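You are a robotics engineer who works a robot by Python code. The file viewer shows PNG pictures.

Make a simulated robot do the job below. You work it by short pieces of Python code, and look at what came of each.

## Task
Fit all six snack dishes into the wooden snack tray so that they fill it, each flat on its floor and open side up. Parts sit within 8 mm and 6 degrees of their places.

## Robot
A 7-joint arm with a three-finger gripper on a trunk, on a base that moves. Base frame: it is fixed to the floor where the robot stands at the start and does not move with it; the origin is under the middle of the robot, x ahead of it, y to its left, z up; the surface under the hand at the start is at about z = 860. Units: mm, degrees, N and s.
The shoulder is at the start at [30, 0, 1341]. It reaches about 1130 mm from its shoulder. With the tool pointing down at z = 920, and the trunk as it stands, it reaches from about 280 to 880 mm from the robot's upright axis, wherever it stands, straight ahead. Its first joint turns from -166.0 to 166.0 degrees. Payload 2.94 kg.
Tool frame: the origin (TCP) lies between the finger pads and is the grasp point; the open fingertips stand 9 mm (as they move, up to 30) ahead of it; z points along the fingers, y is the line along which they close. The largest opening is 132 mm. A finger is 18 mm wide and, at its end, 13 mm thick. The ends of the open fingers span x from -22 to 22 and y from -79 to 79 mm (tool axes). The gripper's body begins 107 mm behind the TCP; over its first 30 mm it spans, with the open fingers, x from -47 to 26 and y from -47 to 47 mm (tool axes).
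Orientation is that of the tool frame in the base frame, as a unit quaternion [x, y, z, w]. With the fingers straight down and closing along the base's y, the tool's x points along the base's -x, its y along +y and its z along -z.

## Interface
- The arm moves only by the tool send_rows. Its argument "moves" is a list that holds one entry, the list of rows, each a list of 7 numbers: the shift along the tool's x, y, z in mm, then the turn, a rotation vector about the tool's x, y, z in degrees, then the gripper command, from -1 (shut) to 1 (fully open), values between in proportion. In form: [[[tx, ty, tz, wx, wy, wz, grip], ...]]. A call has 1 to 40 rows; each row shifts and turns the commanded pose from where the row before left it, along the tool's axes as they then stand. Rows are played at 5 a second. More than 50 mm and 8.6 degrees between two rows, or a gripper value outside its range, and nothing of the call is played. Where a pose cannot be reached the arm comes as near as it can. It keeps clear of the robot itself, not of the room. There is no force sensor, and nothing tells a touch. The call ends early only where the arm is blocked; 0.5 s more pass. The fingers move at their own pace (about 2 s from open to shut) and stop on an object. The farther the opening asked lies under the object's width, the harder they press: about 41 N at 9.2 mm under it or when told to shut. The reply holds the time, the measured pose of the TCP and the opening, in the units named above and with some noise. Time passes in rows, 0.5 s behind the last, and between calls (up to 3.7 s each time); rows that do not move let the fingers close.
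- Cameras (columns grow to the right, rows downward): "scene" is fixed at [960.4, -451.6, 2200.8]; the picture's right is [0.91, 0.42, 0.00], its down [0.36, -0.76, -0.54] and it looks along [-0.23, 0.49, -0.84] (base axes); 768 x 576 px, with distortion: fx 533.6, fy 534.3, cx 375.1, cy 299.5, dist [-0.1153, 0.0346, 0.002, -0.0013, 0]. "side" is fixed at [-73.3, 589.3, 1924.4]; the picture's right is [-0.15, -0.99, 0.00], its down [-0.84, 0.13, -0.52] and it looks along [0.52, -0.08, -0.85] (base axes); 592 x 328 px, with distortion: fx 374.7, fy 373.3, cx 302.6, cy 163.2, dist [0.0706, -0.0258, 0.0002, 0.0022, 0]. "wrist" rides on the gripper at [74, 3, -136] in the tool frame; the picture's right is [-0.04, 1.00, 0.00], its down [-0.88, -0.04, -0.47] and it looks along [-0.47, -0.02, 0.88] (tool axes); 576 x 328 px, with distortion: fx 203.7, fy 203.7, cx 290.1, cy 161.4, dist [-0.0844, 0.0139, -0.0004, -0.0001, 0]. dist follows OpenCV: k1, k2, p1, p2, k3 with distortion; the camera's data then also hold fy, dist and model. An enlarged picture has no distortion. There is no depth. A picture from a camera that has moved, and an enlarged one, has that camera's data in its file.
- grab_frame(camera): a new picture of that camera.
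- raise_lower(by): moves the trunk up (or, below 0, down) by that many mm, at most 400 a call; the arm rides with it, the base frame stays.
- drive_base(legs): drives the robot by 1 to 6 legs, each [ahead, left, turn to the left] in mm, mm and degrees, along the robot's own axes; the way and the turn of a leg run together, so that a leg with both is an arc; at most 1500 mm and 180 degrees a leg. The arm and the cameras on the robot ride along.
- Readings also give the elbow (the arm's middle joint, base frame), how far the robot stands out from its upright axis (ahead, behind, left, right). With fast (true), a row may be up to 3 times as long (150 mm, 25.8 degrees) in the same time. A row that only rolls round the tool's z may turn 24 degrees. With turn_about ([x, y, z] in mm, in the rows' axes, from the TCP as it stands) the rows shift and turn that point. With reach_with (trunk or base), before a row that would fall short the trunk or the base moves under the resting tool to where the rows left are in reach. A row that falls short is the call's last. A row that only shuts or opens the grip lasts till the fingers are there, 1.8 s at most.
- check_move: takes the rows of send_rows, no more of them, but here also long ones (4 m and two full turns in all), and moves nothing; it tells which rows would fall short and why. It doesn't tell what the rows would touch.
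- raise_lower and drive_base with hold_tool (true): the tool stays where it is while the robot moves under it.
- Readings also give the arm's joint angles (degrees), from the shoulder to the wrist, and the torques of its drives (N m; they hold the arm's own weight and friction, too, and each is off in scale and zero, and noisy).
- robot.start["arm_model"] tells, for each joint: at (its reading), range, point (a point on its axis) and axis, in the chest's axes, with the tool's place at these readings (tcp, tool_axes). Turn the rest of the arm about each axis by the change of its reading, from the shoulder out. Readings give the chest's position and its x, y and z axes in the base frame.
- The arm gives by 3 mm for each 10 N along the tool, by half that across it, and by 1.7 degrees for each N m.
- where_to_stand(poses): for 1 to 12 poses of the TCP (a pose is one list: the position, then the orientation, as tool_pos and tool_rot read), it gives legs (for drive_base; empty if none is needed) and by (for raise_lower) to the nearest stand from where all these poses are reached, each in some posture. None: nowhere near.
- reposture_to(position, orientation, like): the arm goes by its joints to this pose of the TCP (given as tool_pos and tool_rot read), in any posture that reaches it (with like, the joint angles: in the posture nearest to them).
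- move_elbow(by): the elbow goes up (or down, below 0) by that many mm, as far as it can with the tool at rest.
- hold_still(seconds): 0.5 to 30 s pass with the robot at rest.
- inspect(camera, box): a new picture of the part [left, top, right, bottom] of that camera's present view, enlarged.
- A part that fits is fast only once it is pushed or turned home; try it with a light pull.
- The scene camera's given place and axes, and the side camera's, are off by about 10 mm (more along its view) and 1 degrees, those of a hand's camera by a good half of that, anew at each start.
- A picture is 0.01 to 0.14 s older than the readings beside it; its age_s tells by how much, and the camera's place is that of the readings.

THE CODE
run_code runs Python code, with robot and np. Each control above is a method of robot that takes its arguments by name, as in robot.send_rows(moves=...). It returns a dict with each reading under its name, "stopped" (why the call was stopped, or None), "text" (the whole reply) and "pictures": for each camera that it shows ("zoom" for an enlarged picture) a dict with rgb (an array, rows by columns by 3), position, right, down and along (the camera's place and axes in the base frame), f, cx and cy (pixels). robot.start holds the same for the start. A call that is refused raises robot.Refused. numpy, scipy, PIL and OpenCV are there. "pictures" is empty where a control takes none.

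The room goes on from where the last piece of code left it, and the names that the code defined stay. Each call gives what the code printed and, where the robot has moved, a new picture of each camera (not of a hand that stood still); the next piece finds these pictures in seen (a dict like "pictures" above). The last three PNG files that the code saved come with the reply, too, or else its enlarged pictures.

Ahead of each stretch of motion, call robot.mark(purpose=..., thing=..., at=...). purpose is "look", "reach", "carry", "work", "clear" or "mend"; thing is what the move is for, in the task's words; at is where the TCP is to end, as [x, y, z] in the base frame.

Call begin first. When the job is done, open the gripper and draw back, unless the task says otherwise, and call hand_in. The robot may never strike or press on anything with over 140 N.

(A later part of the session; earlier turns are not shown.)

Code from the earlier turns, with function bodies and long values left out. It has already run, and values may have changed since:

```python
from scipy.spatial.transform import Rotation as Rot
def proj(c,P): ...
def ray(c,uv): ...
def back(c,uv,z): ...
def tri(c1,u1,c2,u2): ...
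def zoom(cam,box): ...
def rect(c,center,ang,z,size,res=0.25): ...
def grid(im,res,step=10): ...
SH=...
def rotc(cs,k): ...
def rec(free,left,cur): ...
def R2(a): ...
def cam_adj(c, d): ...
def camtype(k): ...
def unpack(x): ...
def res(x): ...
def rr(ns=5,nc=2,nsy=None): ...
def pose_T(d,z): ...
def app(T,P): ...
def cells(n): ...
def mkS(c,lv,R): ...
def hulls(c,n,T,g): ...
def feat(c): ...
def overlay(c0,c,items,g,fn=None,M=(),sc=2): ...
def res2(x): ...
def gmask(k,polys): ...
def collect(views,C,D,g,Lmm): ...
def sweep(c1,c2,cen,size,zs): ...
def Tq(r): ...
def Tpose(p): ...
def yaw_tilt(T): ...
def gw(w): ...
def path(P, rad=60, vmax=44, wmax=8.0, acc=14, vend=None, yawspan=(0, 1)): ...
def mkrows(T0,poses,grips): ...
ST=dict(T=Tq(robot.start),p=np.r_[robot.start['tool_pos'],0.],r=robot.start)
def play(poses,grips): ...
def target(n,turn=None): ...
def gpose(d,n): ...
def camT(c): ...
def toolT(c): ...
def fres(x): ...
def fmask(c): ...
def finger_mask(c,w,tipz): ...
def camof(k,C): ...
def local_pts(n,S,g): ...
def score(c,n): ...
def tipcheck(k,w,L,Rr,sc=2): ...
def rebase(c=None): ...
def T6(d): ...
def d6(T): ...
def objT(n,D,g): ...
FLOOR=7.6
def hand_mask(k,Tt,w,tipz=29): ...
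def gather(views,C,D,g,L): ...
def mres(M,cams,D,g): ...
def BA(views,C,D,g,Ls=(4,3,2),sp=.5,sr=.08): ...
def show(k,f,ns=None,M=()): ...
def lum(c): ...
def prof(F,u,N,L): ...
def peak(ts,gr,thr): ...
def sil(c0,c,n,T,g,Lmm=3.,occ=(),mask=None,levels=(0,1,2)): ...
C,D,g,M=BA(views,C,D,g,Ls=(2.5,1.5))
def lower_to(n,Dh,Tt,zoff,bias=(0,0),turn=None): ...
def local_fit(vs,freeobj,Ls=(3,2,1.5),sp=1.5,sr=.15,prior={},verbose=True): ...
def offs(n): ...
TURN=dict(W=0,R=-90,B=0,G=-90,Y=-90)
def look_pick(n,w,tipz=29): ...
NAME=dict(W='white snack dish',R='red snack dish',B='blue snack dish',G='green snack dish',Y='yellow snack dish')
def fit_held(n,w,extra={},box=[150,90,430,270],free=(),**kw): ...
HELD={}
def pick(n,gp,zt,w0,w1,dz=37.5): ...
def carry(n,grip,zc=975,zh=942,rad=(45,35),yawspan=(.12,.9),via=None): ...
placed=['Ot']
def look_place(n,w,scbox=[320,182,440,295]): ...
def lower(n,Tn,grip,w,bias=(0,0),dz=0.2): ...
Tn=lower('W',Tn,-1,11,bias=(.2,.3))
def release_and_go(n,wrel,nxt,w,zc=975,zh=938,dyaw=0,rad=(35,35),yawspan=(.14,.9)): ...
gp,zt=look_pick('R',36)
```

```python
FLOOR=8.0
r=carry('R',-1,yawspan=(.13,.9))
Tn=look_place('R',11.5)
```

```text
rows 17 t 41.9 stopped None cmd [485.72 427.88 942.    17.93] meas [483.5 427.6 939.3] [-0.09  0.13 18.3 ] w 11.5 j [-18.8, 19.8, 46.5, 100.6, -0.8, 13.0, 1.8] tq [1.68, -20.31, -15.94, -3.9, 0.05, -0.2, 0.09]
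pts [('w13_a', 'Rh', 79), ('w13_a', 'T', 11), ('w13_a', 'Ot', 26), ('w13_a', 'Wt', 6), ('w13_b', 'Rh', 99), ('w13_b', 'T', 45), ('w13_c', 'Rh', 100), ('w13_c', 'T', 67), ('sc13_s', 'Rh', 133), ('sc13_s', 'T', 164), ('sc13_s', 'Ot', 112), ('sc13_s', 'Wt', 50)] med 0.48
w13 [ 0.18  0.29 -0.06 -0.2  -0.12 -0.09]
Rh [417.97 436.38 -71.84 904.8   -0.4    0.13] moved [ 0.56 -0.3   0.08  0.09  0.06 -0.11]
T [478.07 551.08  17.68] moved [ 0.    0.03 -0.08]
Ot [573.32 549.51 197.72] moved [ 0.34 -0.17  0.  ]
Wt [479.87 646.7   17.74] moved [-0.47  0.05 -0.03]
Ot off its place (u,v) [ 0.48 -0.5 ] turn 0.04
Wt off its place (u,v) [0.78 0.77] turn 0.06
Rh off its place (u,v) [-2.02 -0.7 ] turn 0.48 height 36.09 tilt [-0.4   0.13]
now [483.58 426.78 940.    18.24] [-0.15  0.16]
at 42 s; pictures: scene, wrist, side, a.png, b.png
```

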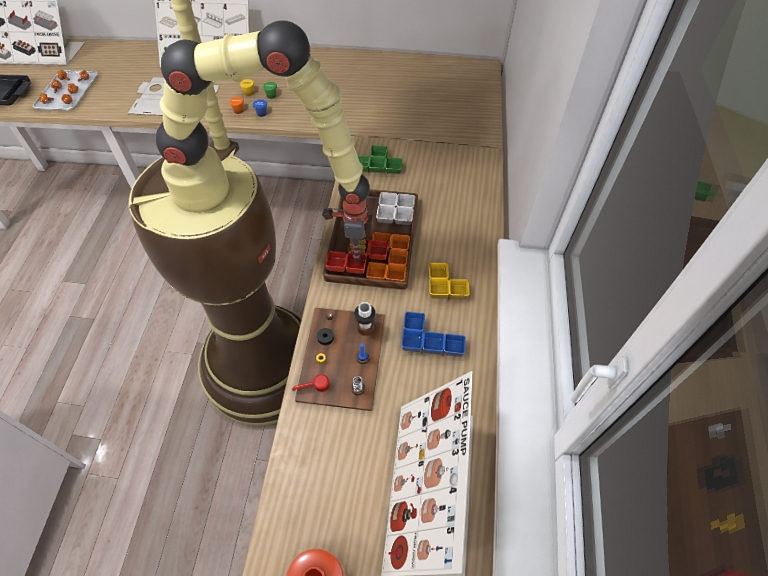

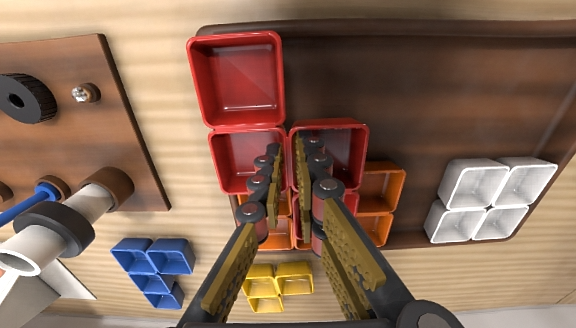

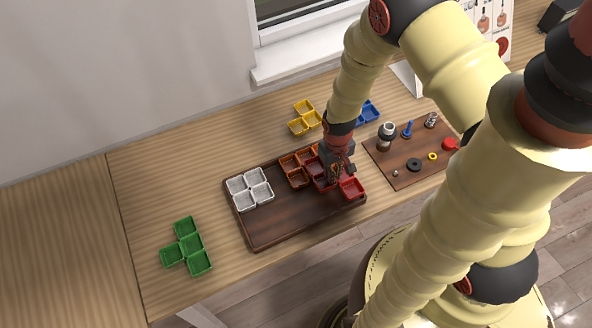

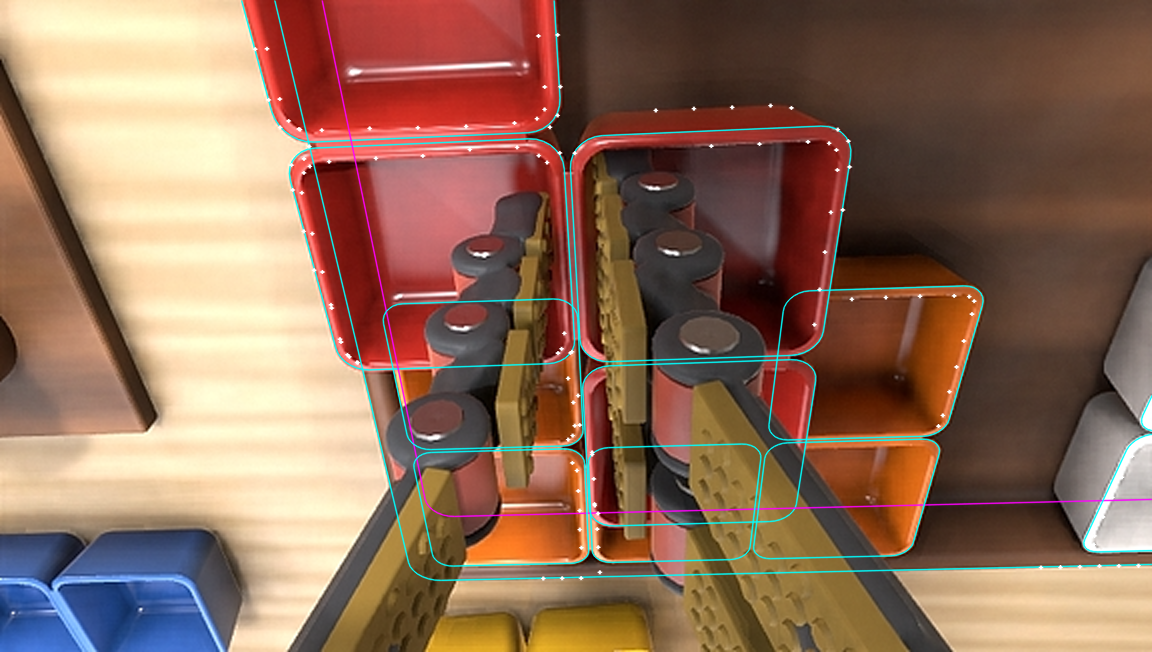

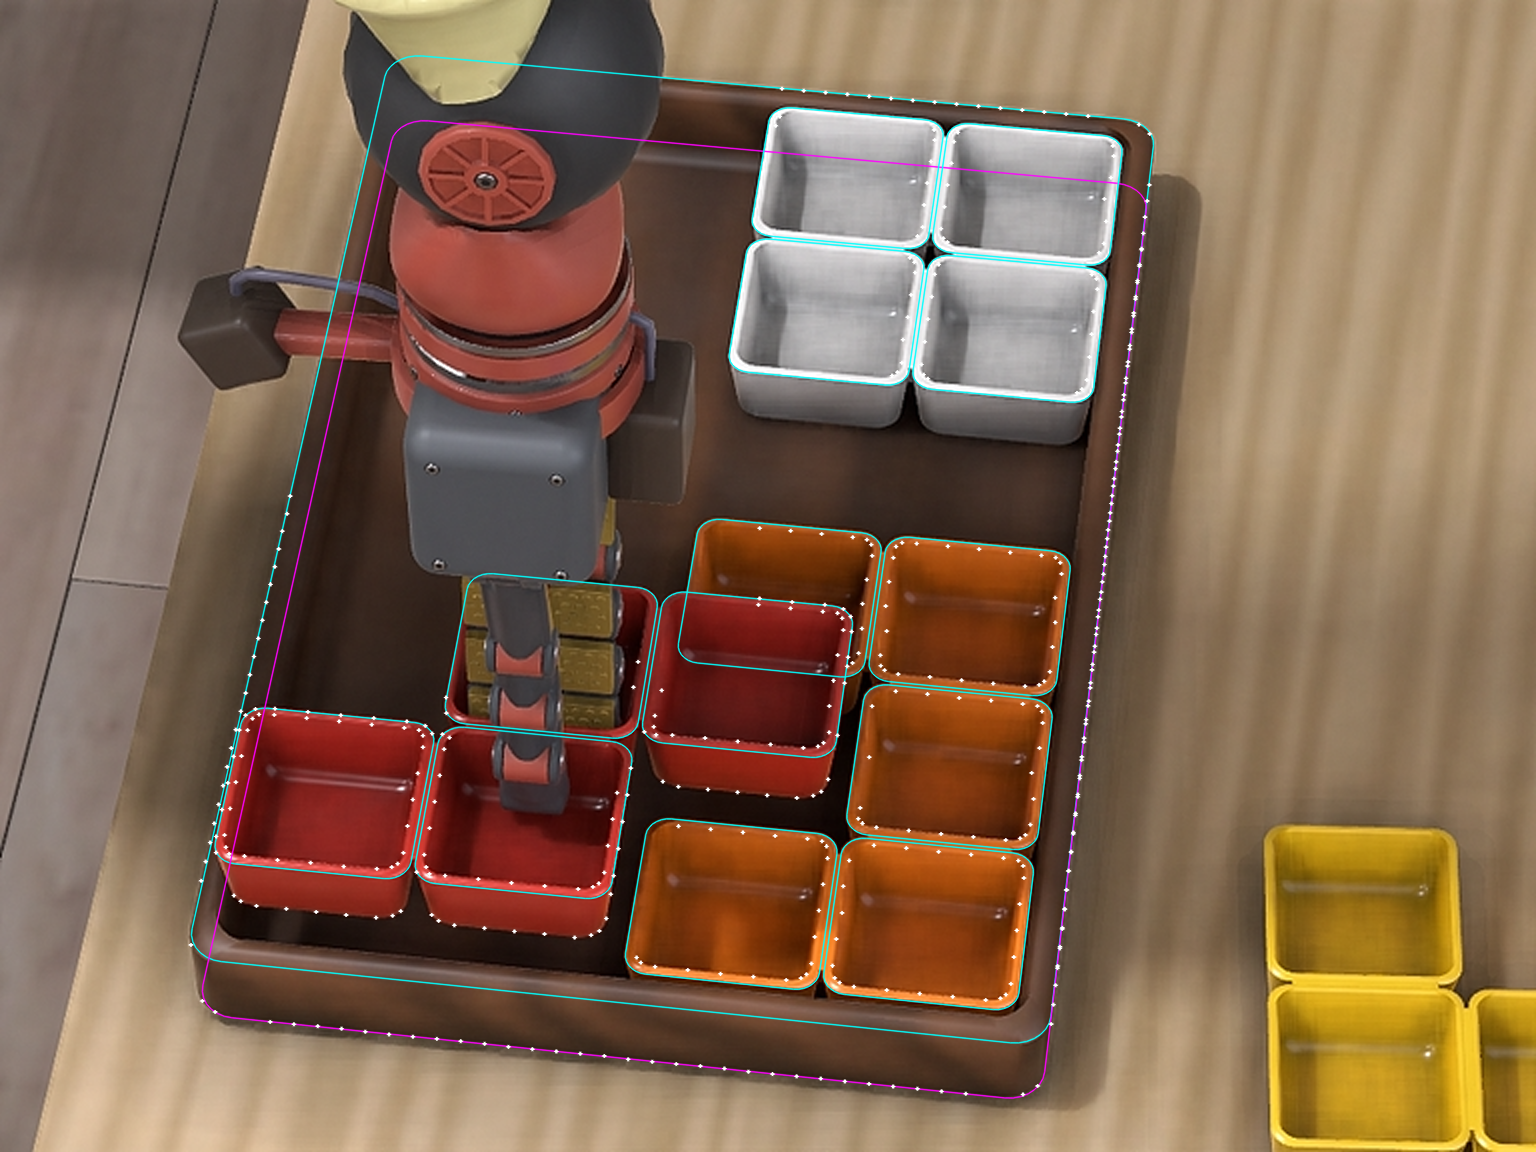

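```python
Tn=lower('R',Tn,-1,11.5,bias=(0,-.4))
```

```text
to [485.24 427.63 904.59  17.77]
rows 7 t 43.8 stopped None cmd [485.24 427.63 904.59  17.77] meas [484.9 429.  905.3] [ 0.29 -0.39 17.36] w 11.5 j [-18.7, 24.0, 48.0, 97.7, 1.7, 9.7, 0.0] tq [0.3, -21.05, -15.48, -3.38, -0.17, -0.33, 0.18]
pts [('w14_a', 'Rh', 77), ('w14_a', 'T', 16), ('w14_a', 'Ot', 34), ('w14_b', 'Rh', 95), ('w14_b', 'T', 35), ('w14_c', 'Rh', 98), ('w14_c', 'T', 53), ('w14_c', 'Wt', 5), ('sc14_s', 'Rh', 110), ('sc14_s', 'T', 160), ('sc14_s', 'Ot', 116), ('sc14_s', 'Wt', 50)] med 0.39
w14 [ 0.24  0.92 -0.42 -0.11 -0.03  0.01]
Rh [420.27 439.16 -72.71 870.35   0.26   0.59] moved [ 0.21  0.43 -0.09  0.56  0.1   0.13]
T [478.12 551.03  17.71] moved [ 0.04 -0.04  0.03]
Ot [573.26 549.5  197.69] moved [-0.06 -0.01 -0.03]
Wt [479.77 646.87  17.73] moved [-0.1   0.17 -0.02]
Ot off its place (u,v) [ 0.32 -0.46] turn -0.02
Wt off its place (u,v) [0.78 0.97] turn 0.01
Rh off its place (u,v) [0.46 0.41] turn -0.43 height 1.65 tilt [0.26 0.59]
now [485.26 427.94 905.4   17.46] [ 0.17 -0.39]
at 44 s; pictures: scene, wrist, side, a.png, b.png
```

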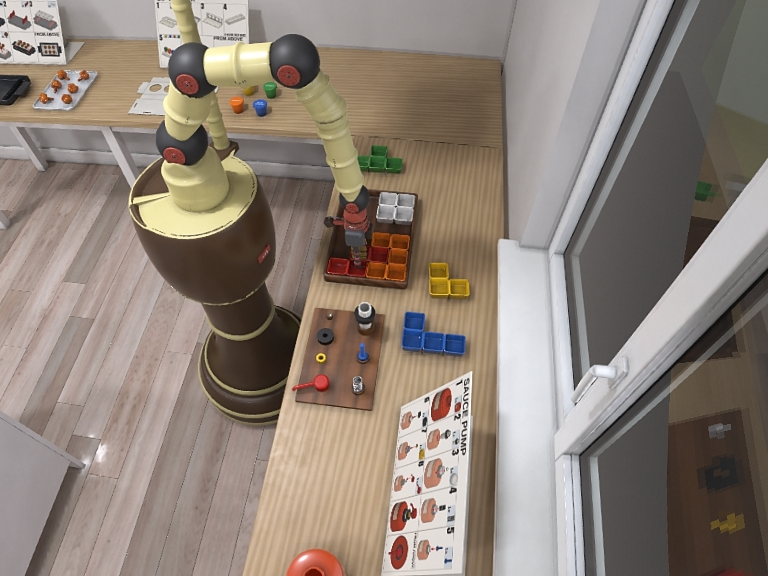

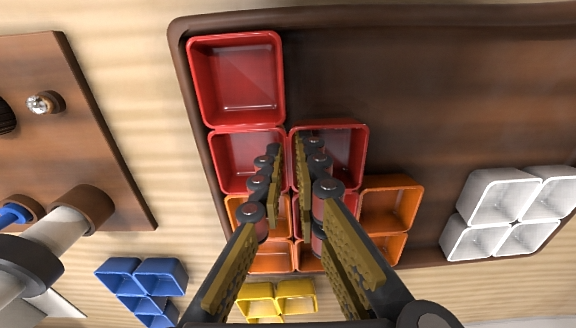

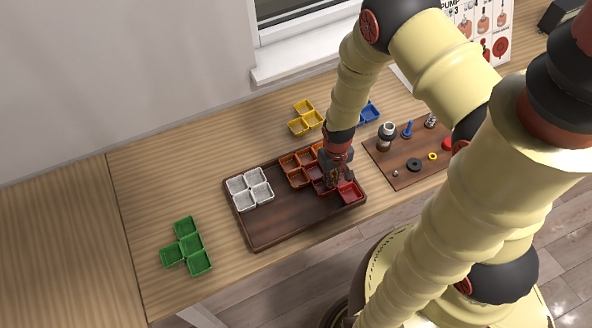

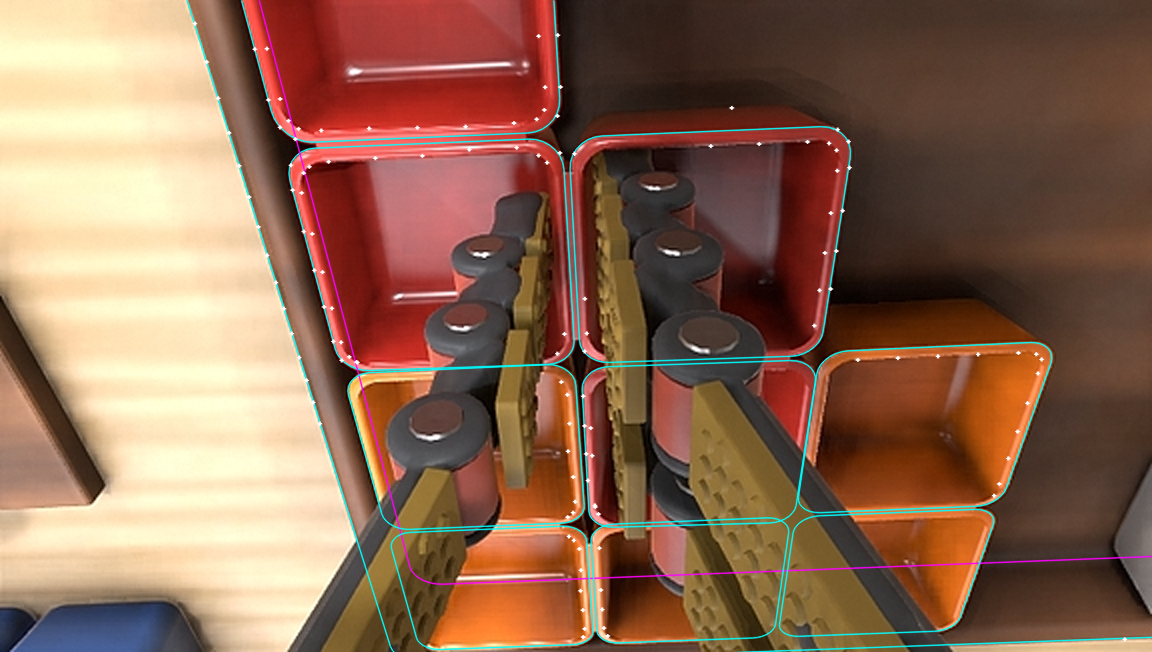

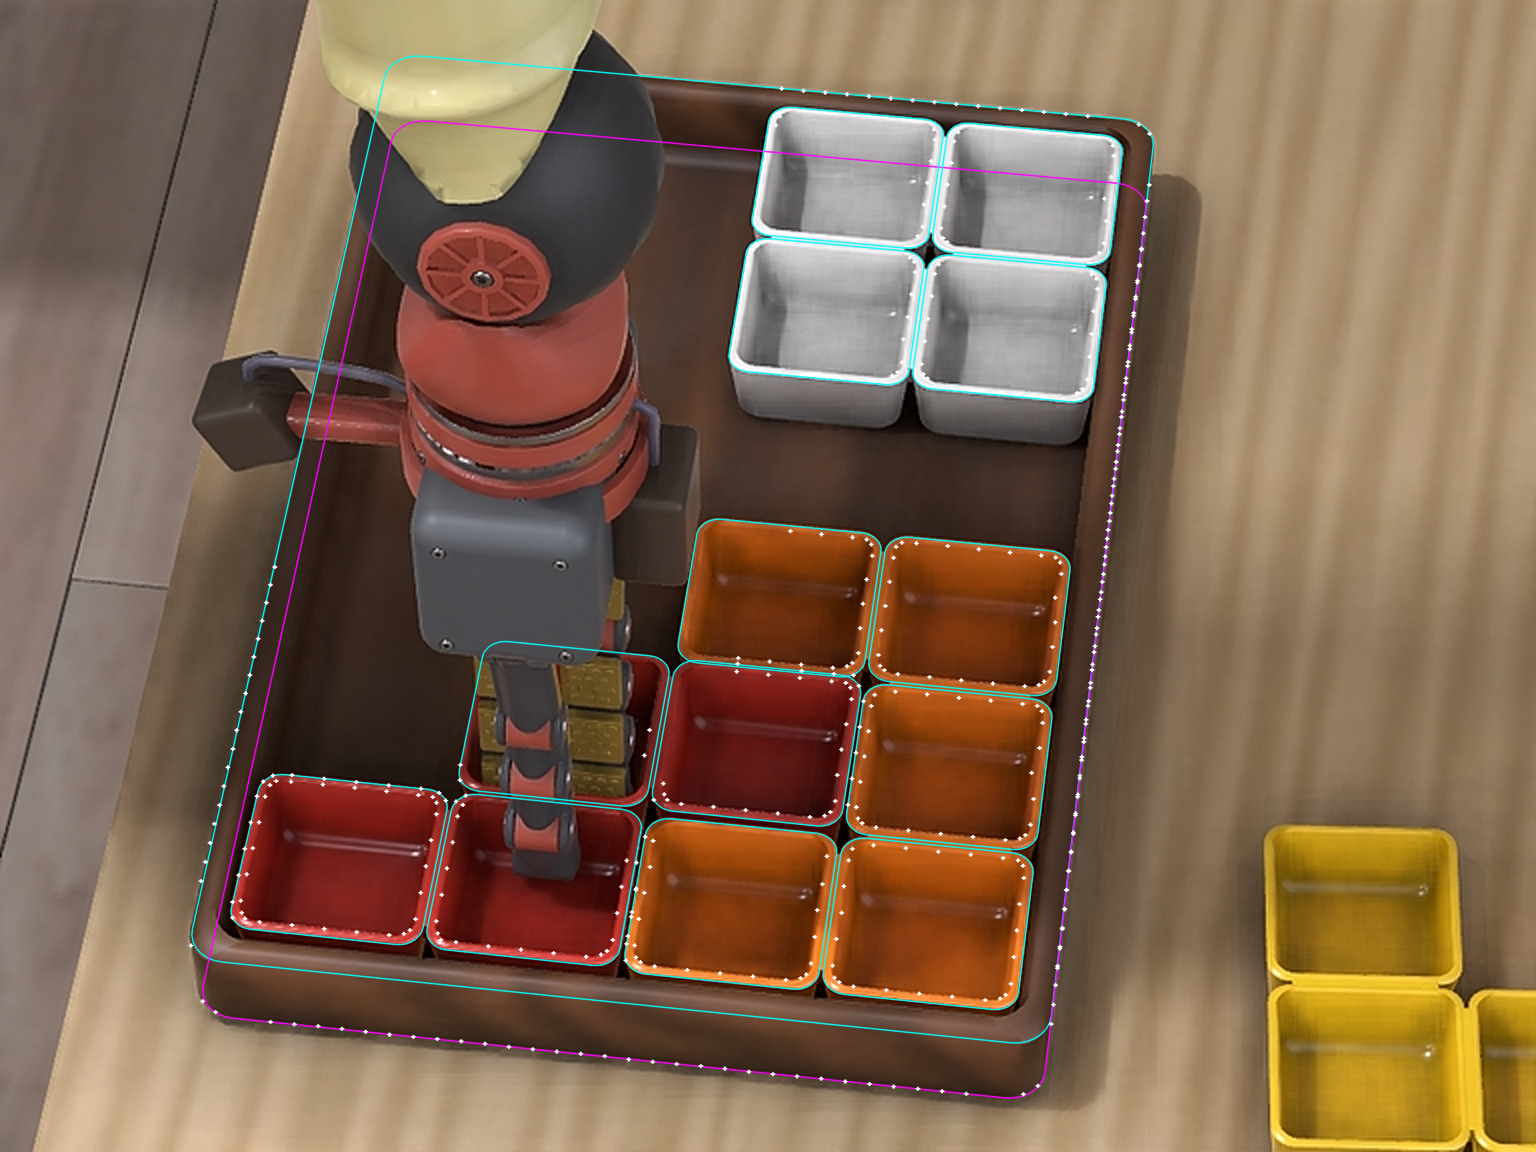

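```python
def settle(n,grip,du=0,dv=0,dz=0,dyaw=0):
    p=ST['p'].copy();p[:2]+=R2(D['T'][2])@[du,dv];p[2]+=dz;p[3]+=dyaw
    robot.mark(purpose='carry',thing=NAME[n],at=list(p[:3]));play([p],grip)
settle('R',-1,-.2,-.6,-1.3,.35)
r=release_and_go('R',36,'B',94,zc=985,dyaw=90,yawspan=(.13,.88))
gp,zt=look_pick('B',94,23)
```

```text
rows 1 t 44.5 stopped None cmd [485.25 427.31 904.1   17.81] meas [484.9 428.9 904.3] [ 0.13  0.1  17.72] w 11.5 j [-18.7, 24.3, 47.9, 97.4, 0.9, 10.2, 0.4] tq [0.35, -20.77, -15.39, -3.7, 0.08, -0.13, 0.08]
rows 1 t 45.4 stopped None cmd [485.25 427.31 904.1   17.81] meas [484.6 428.2 904.2] [ 0.04  0.23 17.72] w 35.8 j [-18.6, 24.5, 47.8, 97.2, 0.7, 10.3, 0.5] tq [0.77, -20.64, -15.38, -3.52, 0.07, -0.11, 0.13]
rows 17 t 49.2 stopped None cmd [801.03 265.66 938.   107.91] meas [800.8 264.4 936.6] [  0.41   0.02 107.82] w 94.5 j [2.0, 53.5, 24.8, 57.4, -0.1, 44.2, -109.5] tq [0.92, -31.67, -20.57, -8.33, -0.05, -0.14, 0.06]
pts [('w15_a', 'B', 117)] med 0.41
w15 [ 0.03 -0.15 -0.84 -0.    0.01 -0.  ]
B [743.99 247.49  18.01] moved [-0.06  0.25  0.09]
now [801.61 263.77 938.06 108.11] [ 0.47 -0.06]
grasp at [800.85 266.51 108.  ] table there 860.0313189075886
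at 49 s; pictures: scene, wrist, side, a.png
```

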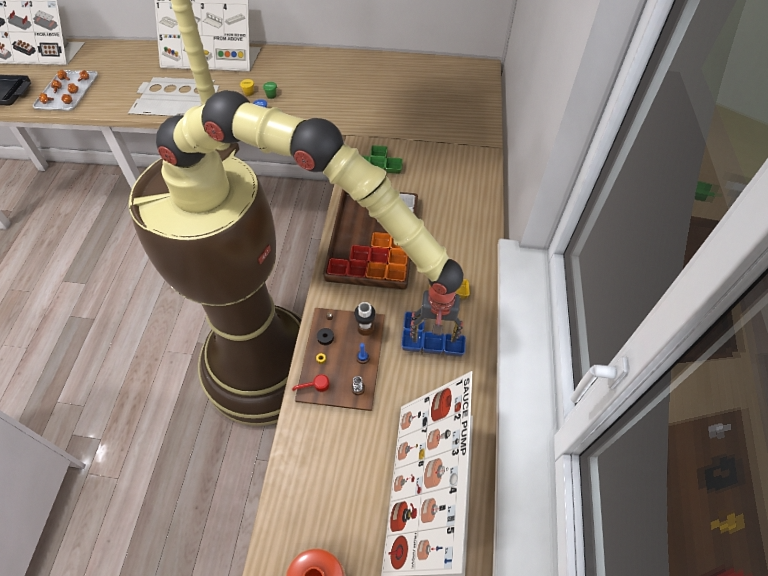

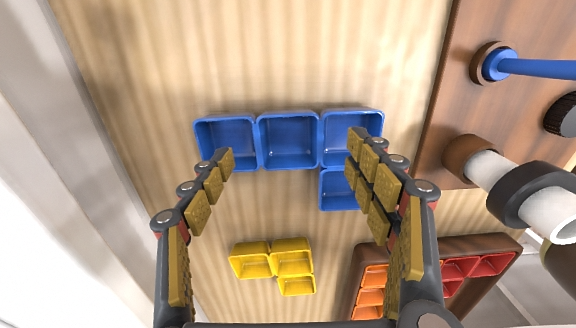

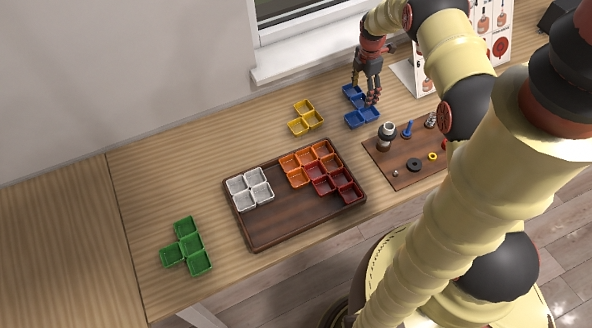

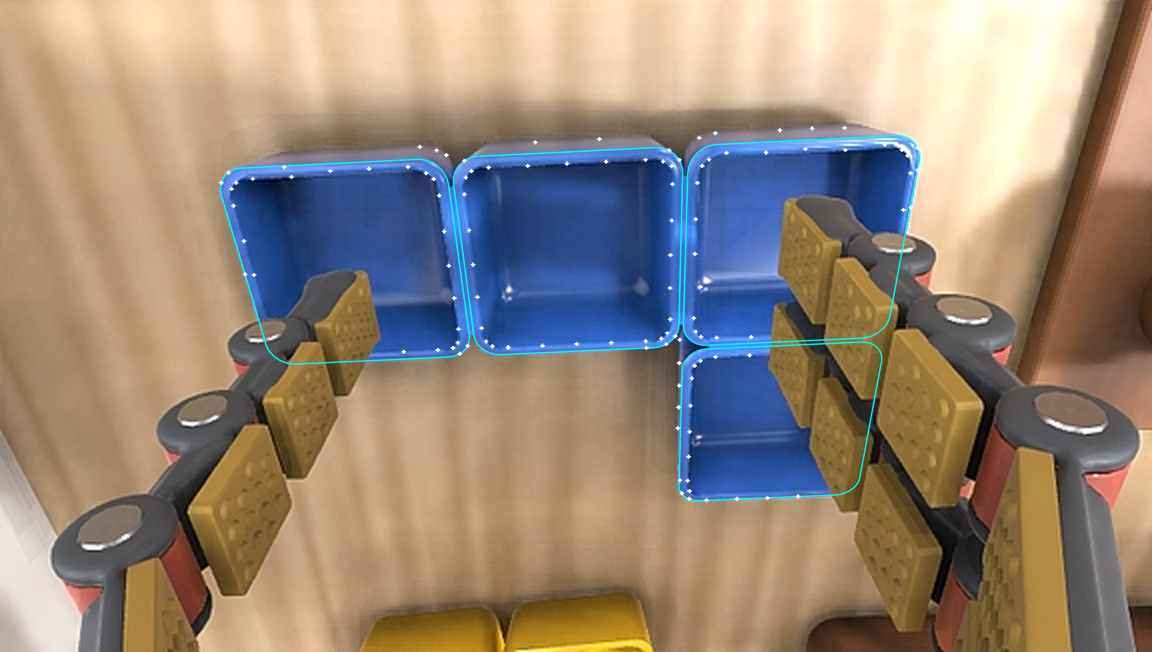

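```python
gp,zt=look_pick('B',94,23)
r=pick('B',gp,zt,94,58)
```

```text
pts [('w16_a', 'B', 115)] med 0.41
w16 [ 0.03 -0.01 -0.74 -0.01  0.01 -0.  ]
B [743.95 247.66  18.01] moved [-0.04  0.17  0.01]
now [801.61 263.77 938.06 108.11] [ 0.47 -0.06]
grasp at [800.85 266.51 108.01] table there 860.0425886654044
rows 6 t 51.8 stopped None cmd [800.85 266.51 897.54 108.01] meas [801.1 269.3 899.1] [ -0.41  -0.02 107.82] w 70.6 j [1.7, 56.8, 25.5, 55.9, 0.5, 41.1, -109.6] tq [1.18, -31.11, -20.49, -8.28, 0.08, 0.29, 0.1]
tool [800.67 269.77 899.26] [ -0.42  -0.18 108.17]
pts [('w17_a', 'Bh', 112)] med 0.35
w17 [ 0. -0. -0.  0.  0. -0.]
Bh [744.66 249.32  18.09 860.24  -0.01   0.16] moved [ 0.76  1.33  0.08  0.2  -0.01  0.16]
at 52 s; pictures: scene, wrist, side, a.png
```

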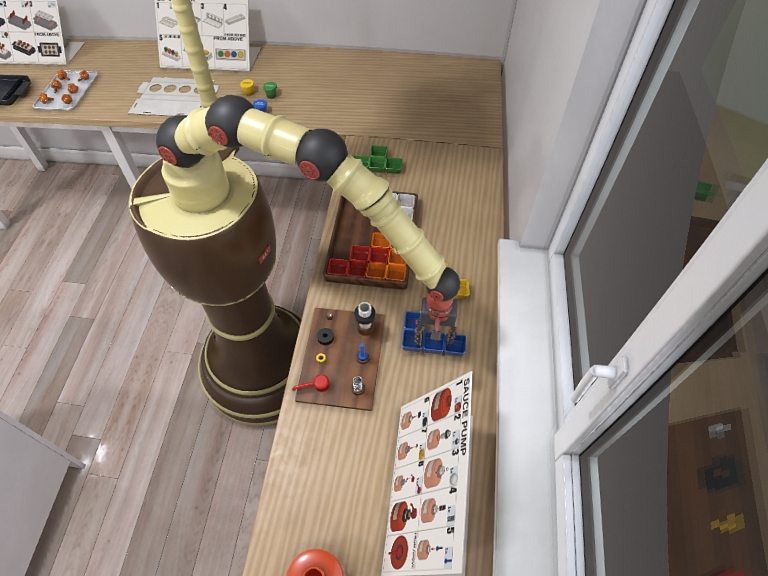

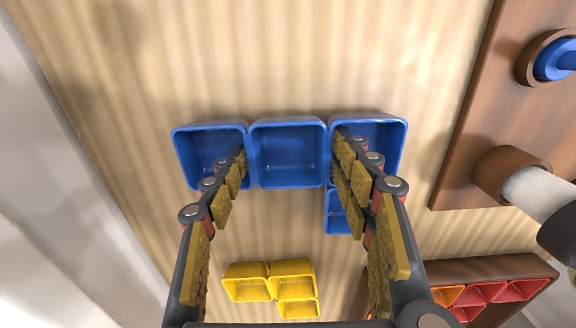

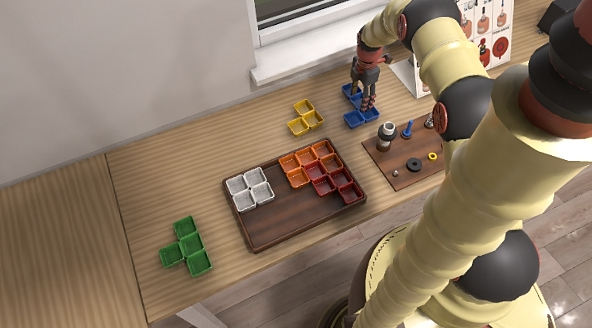

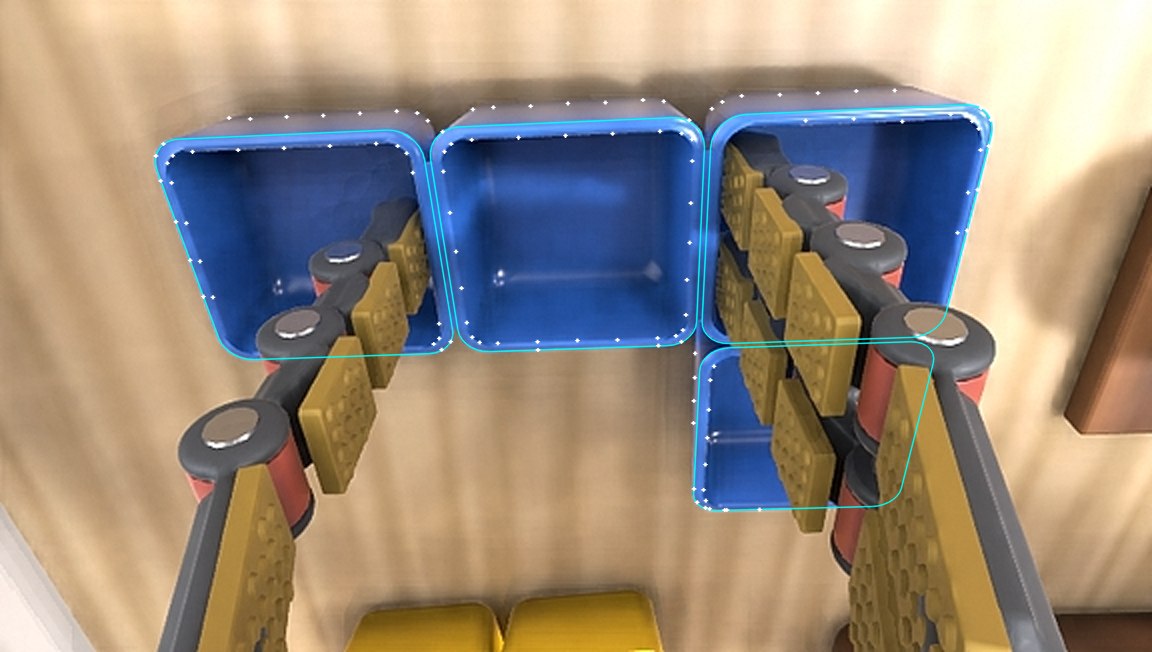

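```python
def blendT(A,B,f):
    T=np.eye(4);T[:3,3]=A[:3,3]*(1-f)+B[:3,3]*f;T[:3,:3]=Rot.from_matrix([A[:3,:3],B[:3,:3]]).mean([1-f,f]).as_matrix();return T
def rebase(c=None,f=.8):
    c=c or robot.grab_frame(camera='wrist')['pictures']['wrist']
    Tc=toolT(c);Tb=blendT(ST['T'],blendT(Tc,Tq(ST['r']),.3),.6)
    T=blendT(ST['T'],Tc,f);T[:3,:3]=Tb[:3,:3];y=yaw_tilt(T)[2];y+=360*round((ST['p'][3]-y)/360)
    ST['T']=T;ST['p']=np.r_[T[:3,3],y];ST['Tc']=Tc;print('now',ST['p'],yaw_tilt(T)[:2],'camera says',Tc[:3,3],yaw_tilt(Tc))
rebase()
def lower(n,Tn,grip,w,bias=(0,0),dz=0.):
    # shift the tool by what the dish is off, as the pictures measure it
    tg=target(n,TURN[n]);tg[:2]+=R2(D['T'][2])@np.array(bias,float);Dh=D[n+'h']
    Hh=np.linalg.inv(Tn)@T6(Dh);yn=yaw_tilt(Tn)[2];yaw=yn+(tg[2]-Dh[2]+180)%360-180;yaw+=360*round((ST['p'][3]-yaw)/360)
    cm=np.r_[np.mean(SH[n],0)*g['p'],20]
    e=np.r_[app(pose_T(tg,g['zt']+FLOOR+dz),cm)[0]-app(Tpose([0,0,0,yaw])@Hh,cm)[0],yaw];print('to',e)
    robot.mark(purpose='carry',thing=NAME[n],at=list(e[:3]));p0=ST['p'];h=p0[2]-e[2]
    P=np.array([[*(p0[:2]+(e[:2]-p0[:2])*a),e[2]+h*z,e[3]] for a,z in((.7,.93),(1,.8),(1,.6),(1,.39),(1,.2),(1,.07),(1,0))])
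    r=play(P,grip);HELD[n]=Hh
    return look_place(n,w)
r=carry('B',gw(58),zc=980,rad=(40,50),zh=944)
Tn=look_place('B',71)
```

```text
now [800.71 269.12 898.91 108.04] [-0.25 -0.08] camera says [800.67 269.77 899.26] [ -0.42  -0.18 108.17]
rows 15 t 55.3 stopped None cmd [496.52 590.48 944.   107.8 ] meas [496.3 591.3 940.9] [ -0.23   0.12 107.25] w 70.0 j [-35.5, 27.3, 41.7, 89.3, -0.6, 21.2, -70.9] tq [-0.08, -23.83, -17.33, -5.53, -0.18, -0.13, 0.14]
pts [('w18_a', 'Bh', 117), ('w18_a', 'T', 33), ('w18_a', 'Ot', 19), ('w18_a', 'Wt', 26), ('w18_b', 'Bh', 78), ('w18_b', 'T', 55), ('w18_b', 'Ot', 51), ('w18_b', 'Rt', 21), ('w18_c', 'Bh', 78), ('w18_c', 'T', 56), ('w18_c', 'Ot', 48), ('w18_c', 'Rt', 21), ('sc18_s', 'Bh', 106), ('sc18_s', 'T', 185), ('sc18_s', 'Ot', 135), ('sc18_s', 'Wt', 12), ('sc18_s', 'Rt', 112)] med 0.45
w18 [-0.81 -0.85 -1.01  0.1  -0.15 -0.07]
Bh [442.02 569.29  17.44 903.31  -0.31   0.41] moved [ 1.79 -1.49  0.07  0.21 -0.13 -0.04]
T [478.08 551.04  17.73] moved [-0.04  0.01  0.02]
Ot [573.21 549.41 197.69] moved [-0.04 -0.09 -0.01]
Wt [479.94 646.83  17.78] moved [ 0.17 -0.04  0.06]
Rt [420.54 437.39 -72.36] moved [ 0.27 -1.76  0.35]
Ot off its place (u,v) [ 0.25 -0.56] turn -0.04
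Wt off its place (u,v) [0.97 0.88] turn 0.05
Rt off its place (u,v) [ 0.36 -1.  ] turn -0.09
Bh off its place (u,v) [ 1.23 -1.81] turn -0.28 height 34.61 tilt [-0.31  0.41]
now [496.62 590.66 942.25 107.56] [-0.1   0.02] camera says [496.64 590.7  941.81] [ -0.14  -0.   107.46]
at 55 s; pictures: scene, wrist, side, a.png, b.png
```

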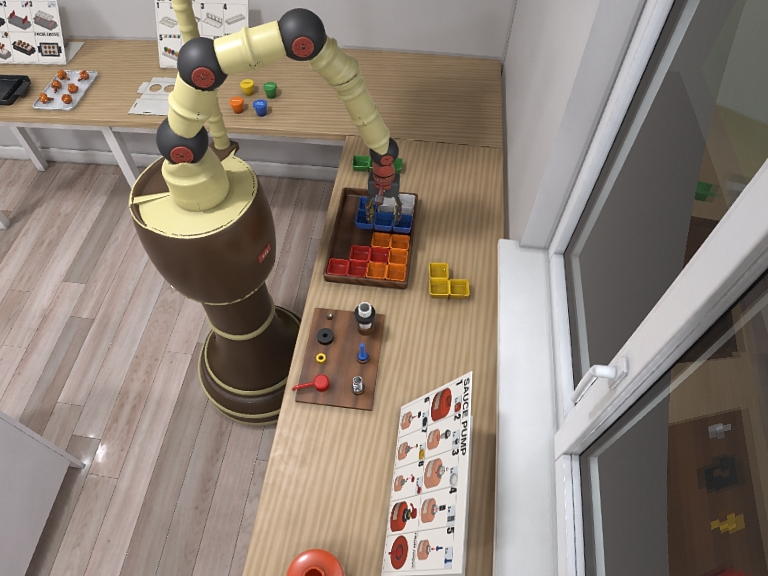

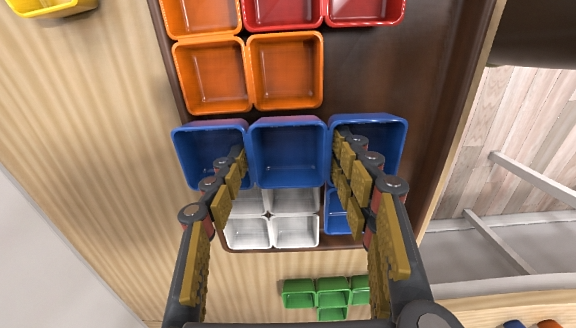

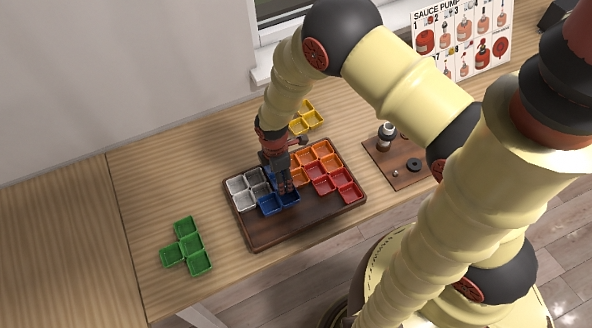

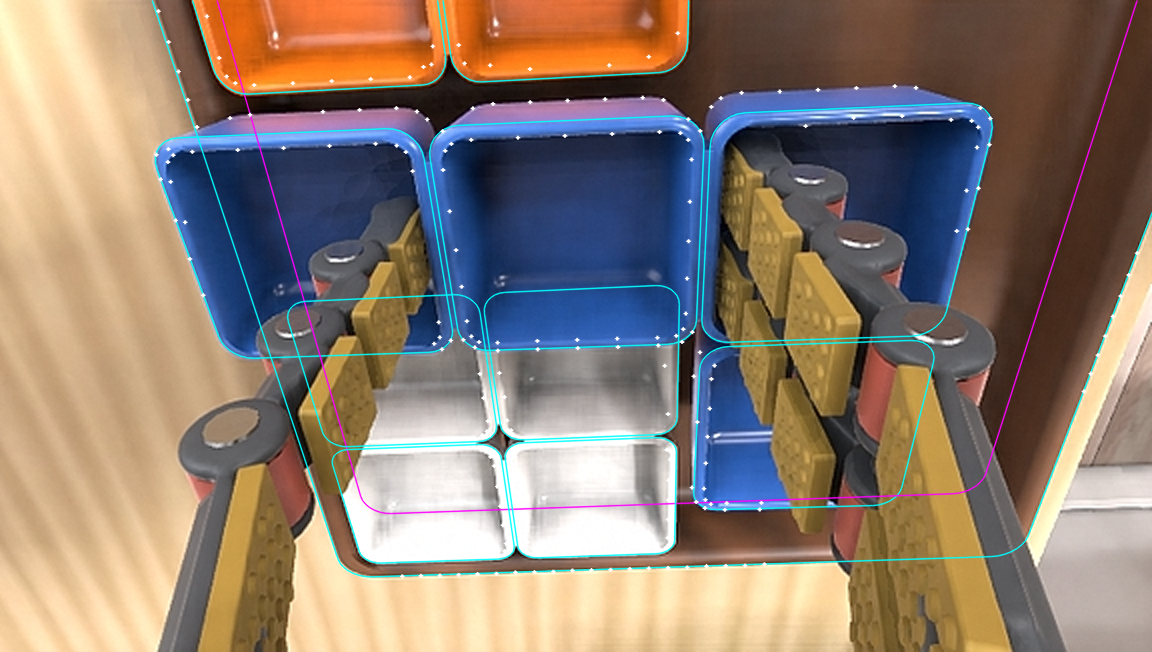

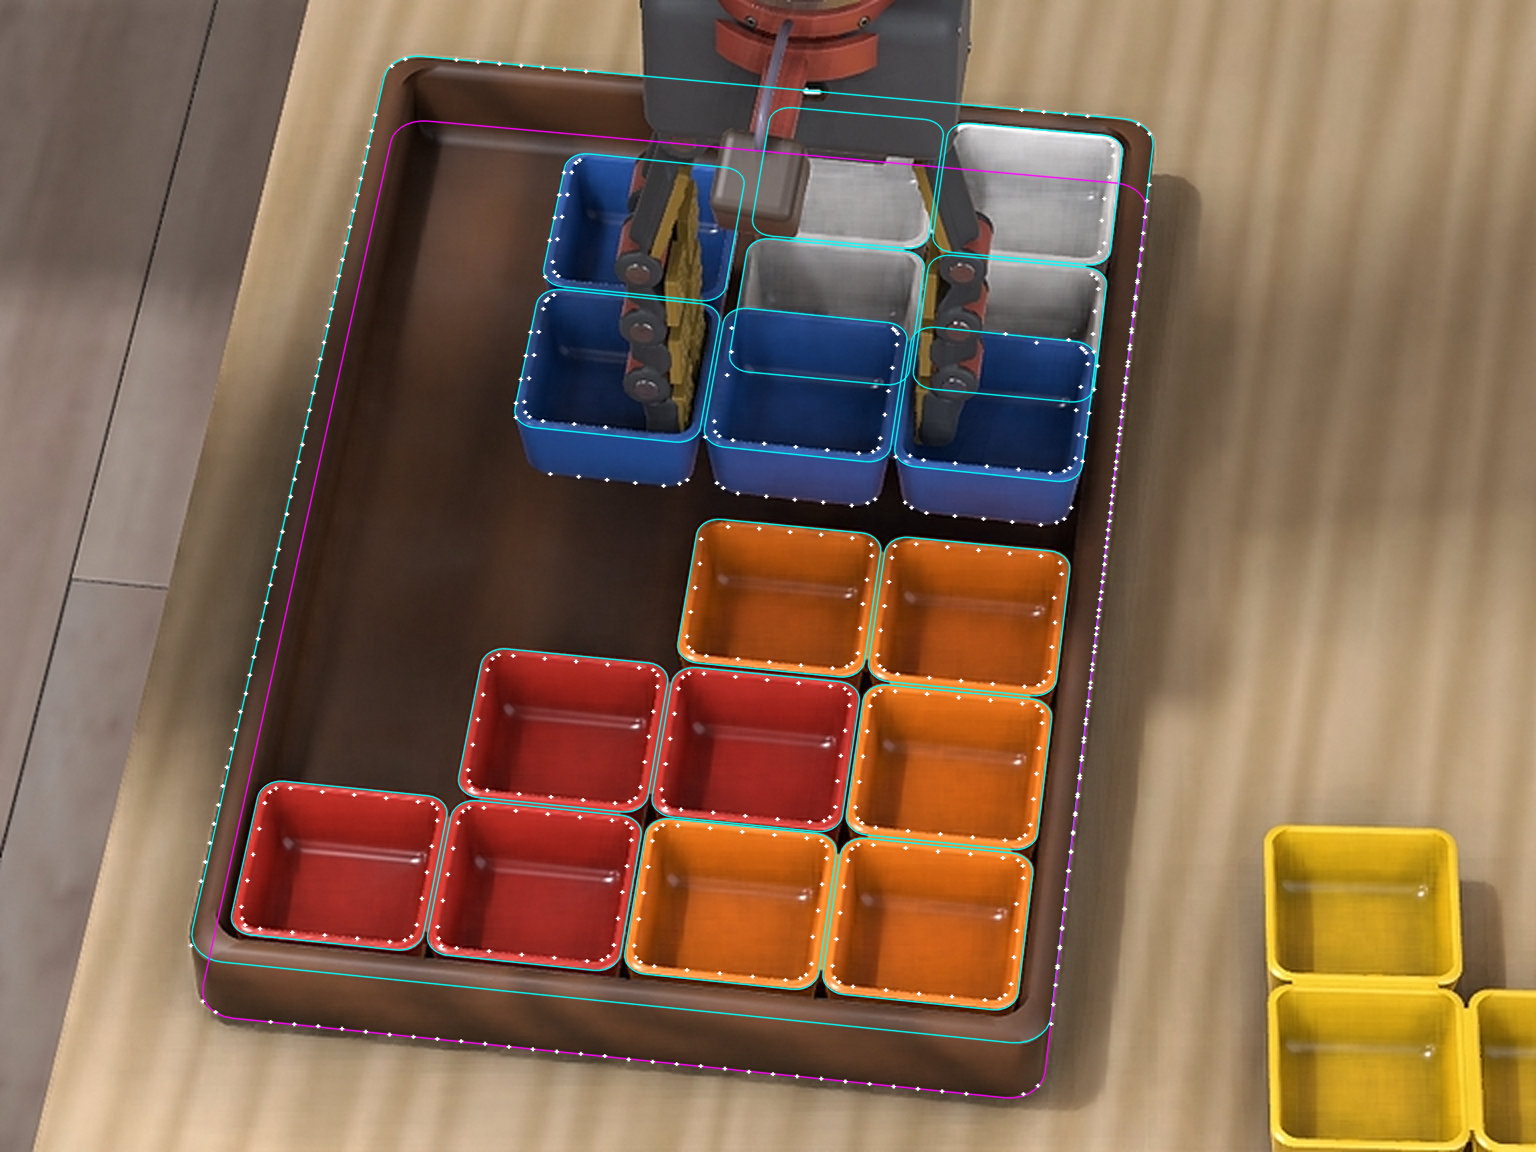

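```python
Tn=lower('B',Tn,gw(58),70.5,bias=(.4,0))
```

```text
to [495.27 592.12 907.58 107.74]
rows 7 t 56.9 stopped None cmd [495.27 592.12 907.58 107.74] meas [494.6 593.8 907.6] [ -0.32   0.05 107.66] w 70.0 j [-35.8, 31.2, 42.7, 86.8, -0.5, 18.7, -71.0] tq [1.06, -22.86, -16.78, -5.0, 0.23, 0.01, -0.14]
pts [('w19_a', 'Bh', 96), ('w19_a', 'T', 13), ('w19_a', 'Ot', 24), ('w19_a', 'Wt', 47), ('w19_b', 'Bh', 85), ('w19_b', 'T', 52), ('w19_b', 'Ot', 64), ('w19_c', 'Bh', 83), ('w19_c', 'T', 61), ('w19_c', 'Ot', 64), ('sc19_s', 'Bh', 77), ('sc19_s', 'T', 184), ('sc19_s', 'Ot', 123), ('sc19_s', 'Wt', 18), ('sc19_s', 'Rt', 112)] med 0.45
w19 [-0.18 -0.05 -0.88  0.01 -0.15 -0.02]
Bh [440.54 572.18  17.88 869.29  -0.25   0.03] moved [-0.91  0.9  -0.05  0.41  0.11 -0.1 ]
T [478.04 551.11  17.73] moved [-0.04  0.06  0.01]
Ot [573.25 549.49 197.68] moved [ 0.03  0.08 -0.  ]
Wt [479.85 646.96  17.77] moved [-0.09  0.12 -0.01]
Rt [420.52 437.13 -72.18] moved [-0.01 -0.26  0.18]
Ot off its place (u,v) [ 0.31 -0.57] turn -0.05
Wt off its place (u,v) [0.96 0.93] turn 0.03
Rt off its place (u,v) [ 0.37 -1.12] turn 0.09
Bh off its place (u,v) [0.61 1.67] turn 0.14 height 0.59 tilt [-0.25  0.03]
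now [495.62 592.93 907.65 107.81] [-0.23  0.03] camera says [495.7  593.13 907.67] [ -0.41   0.05 107.94]
at 57 s; pictures: scene, wrist, side, a.png, b.png
```

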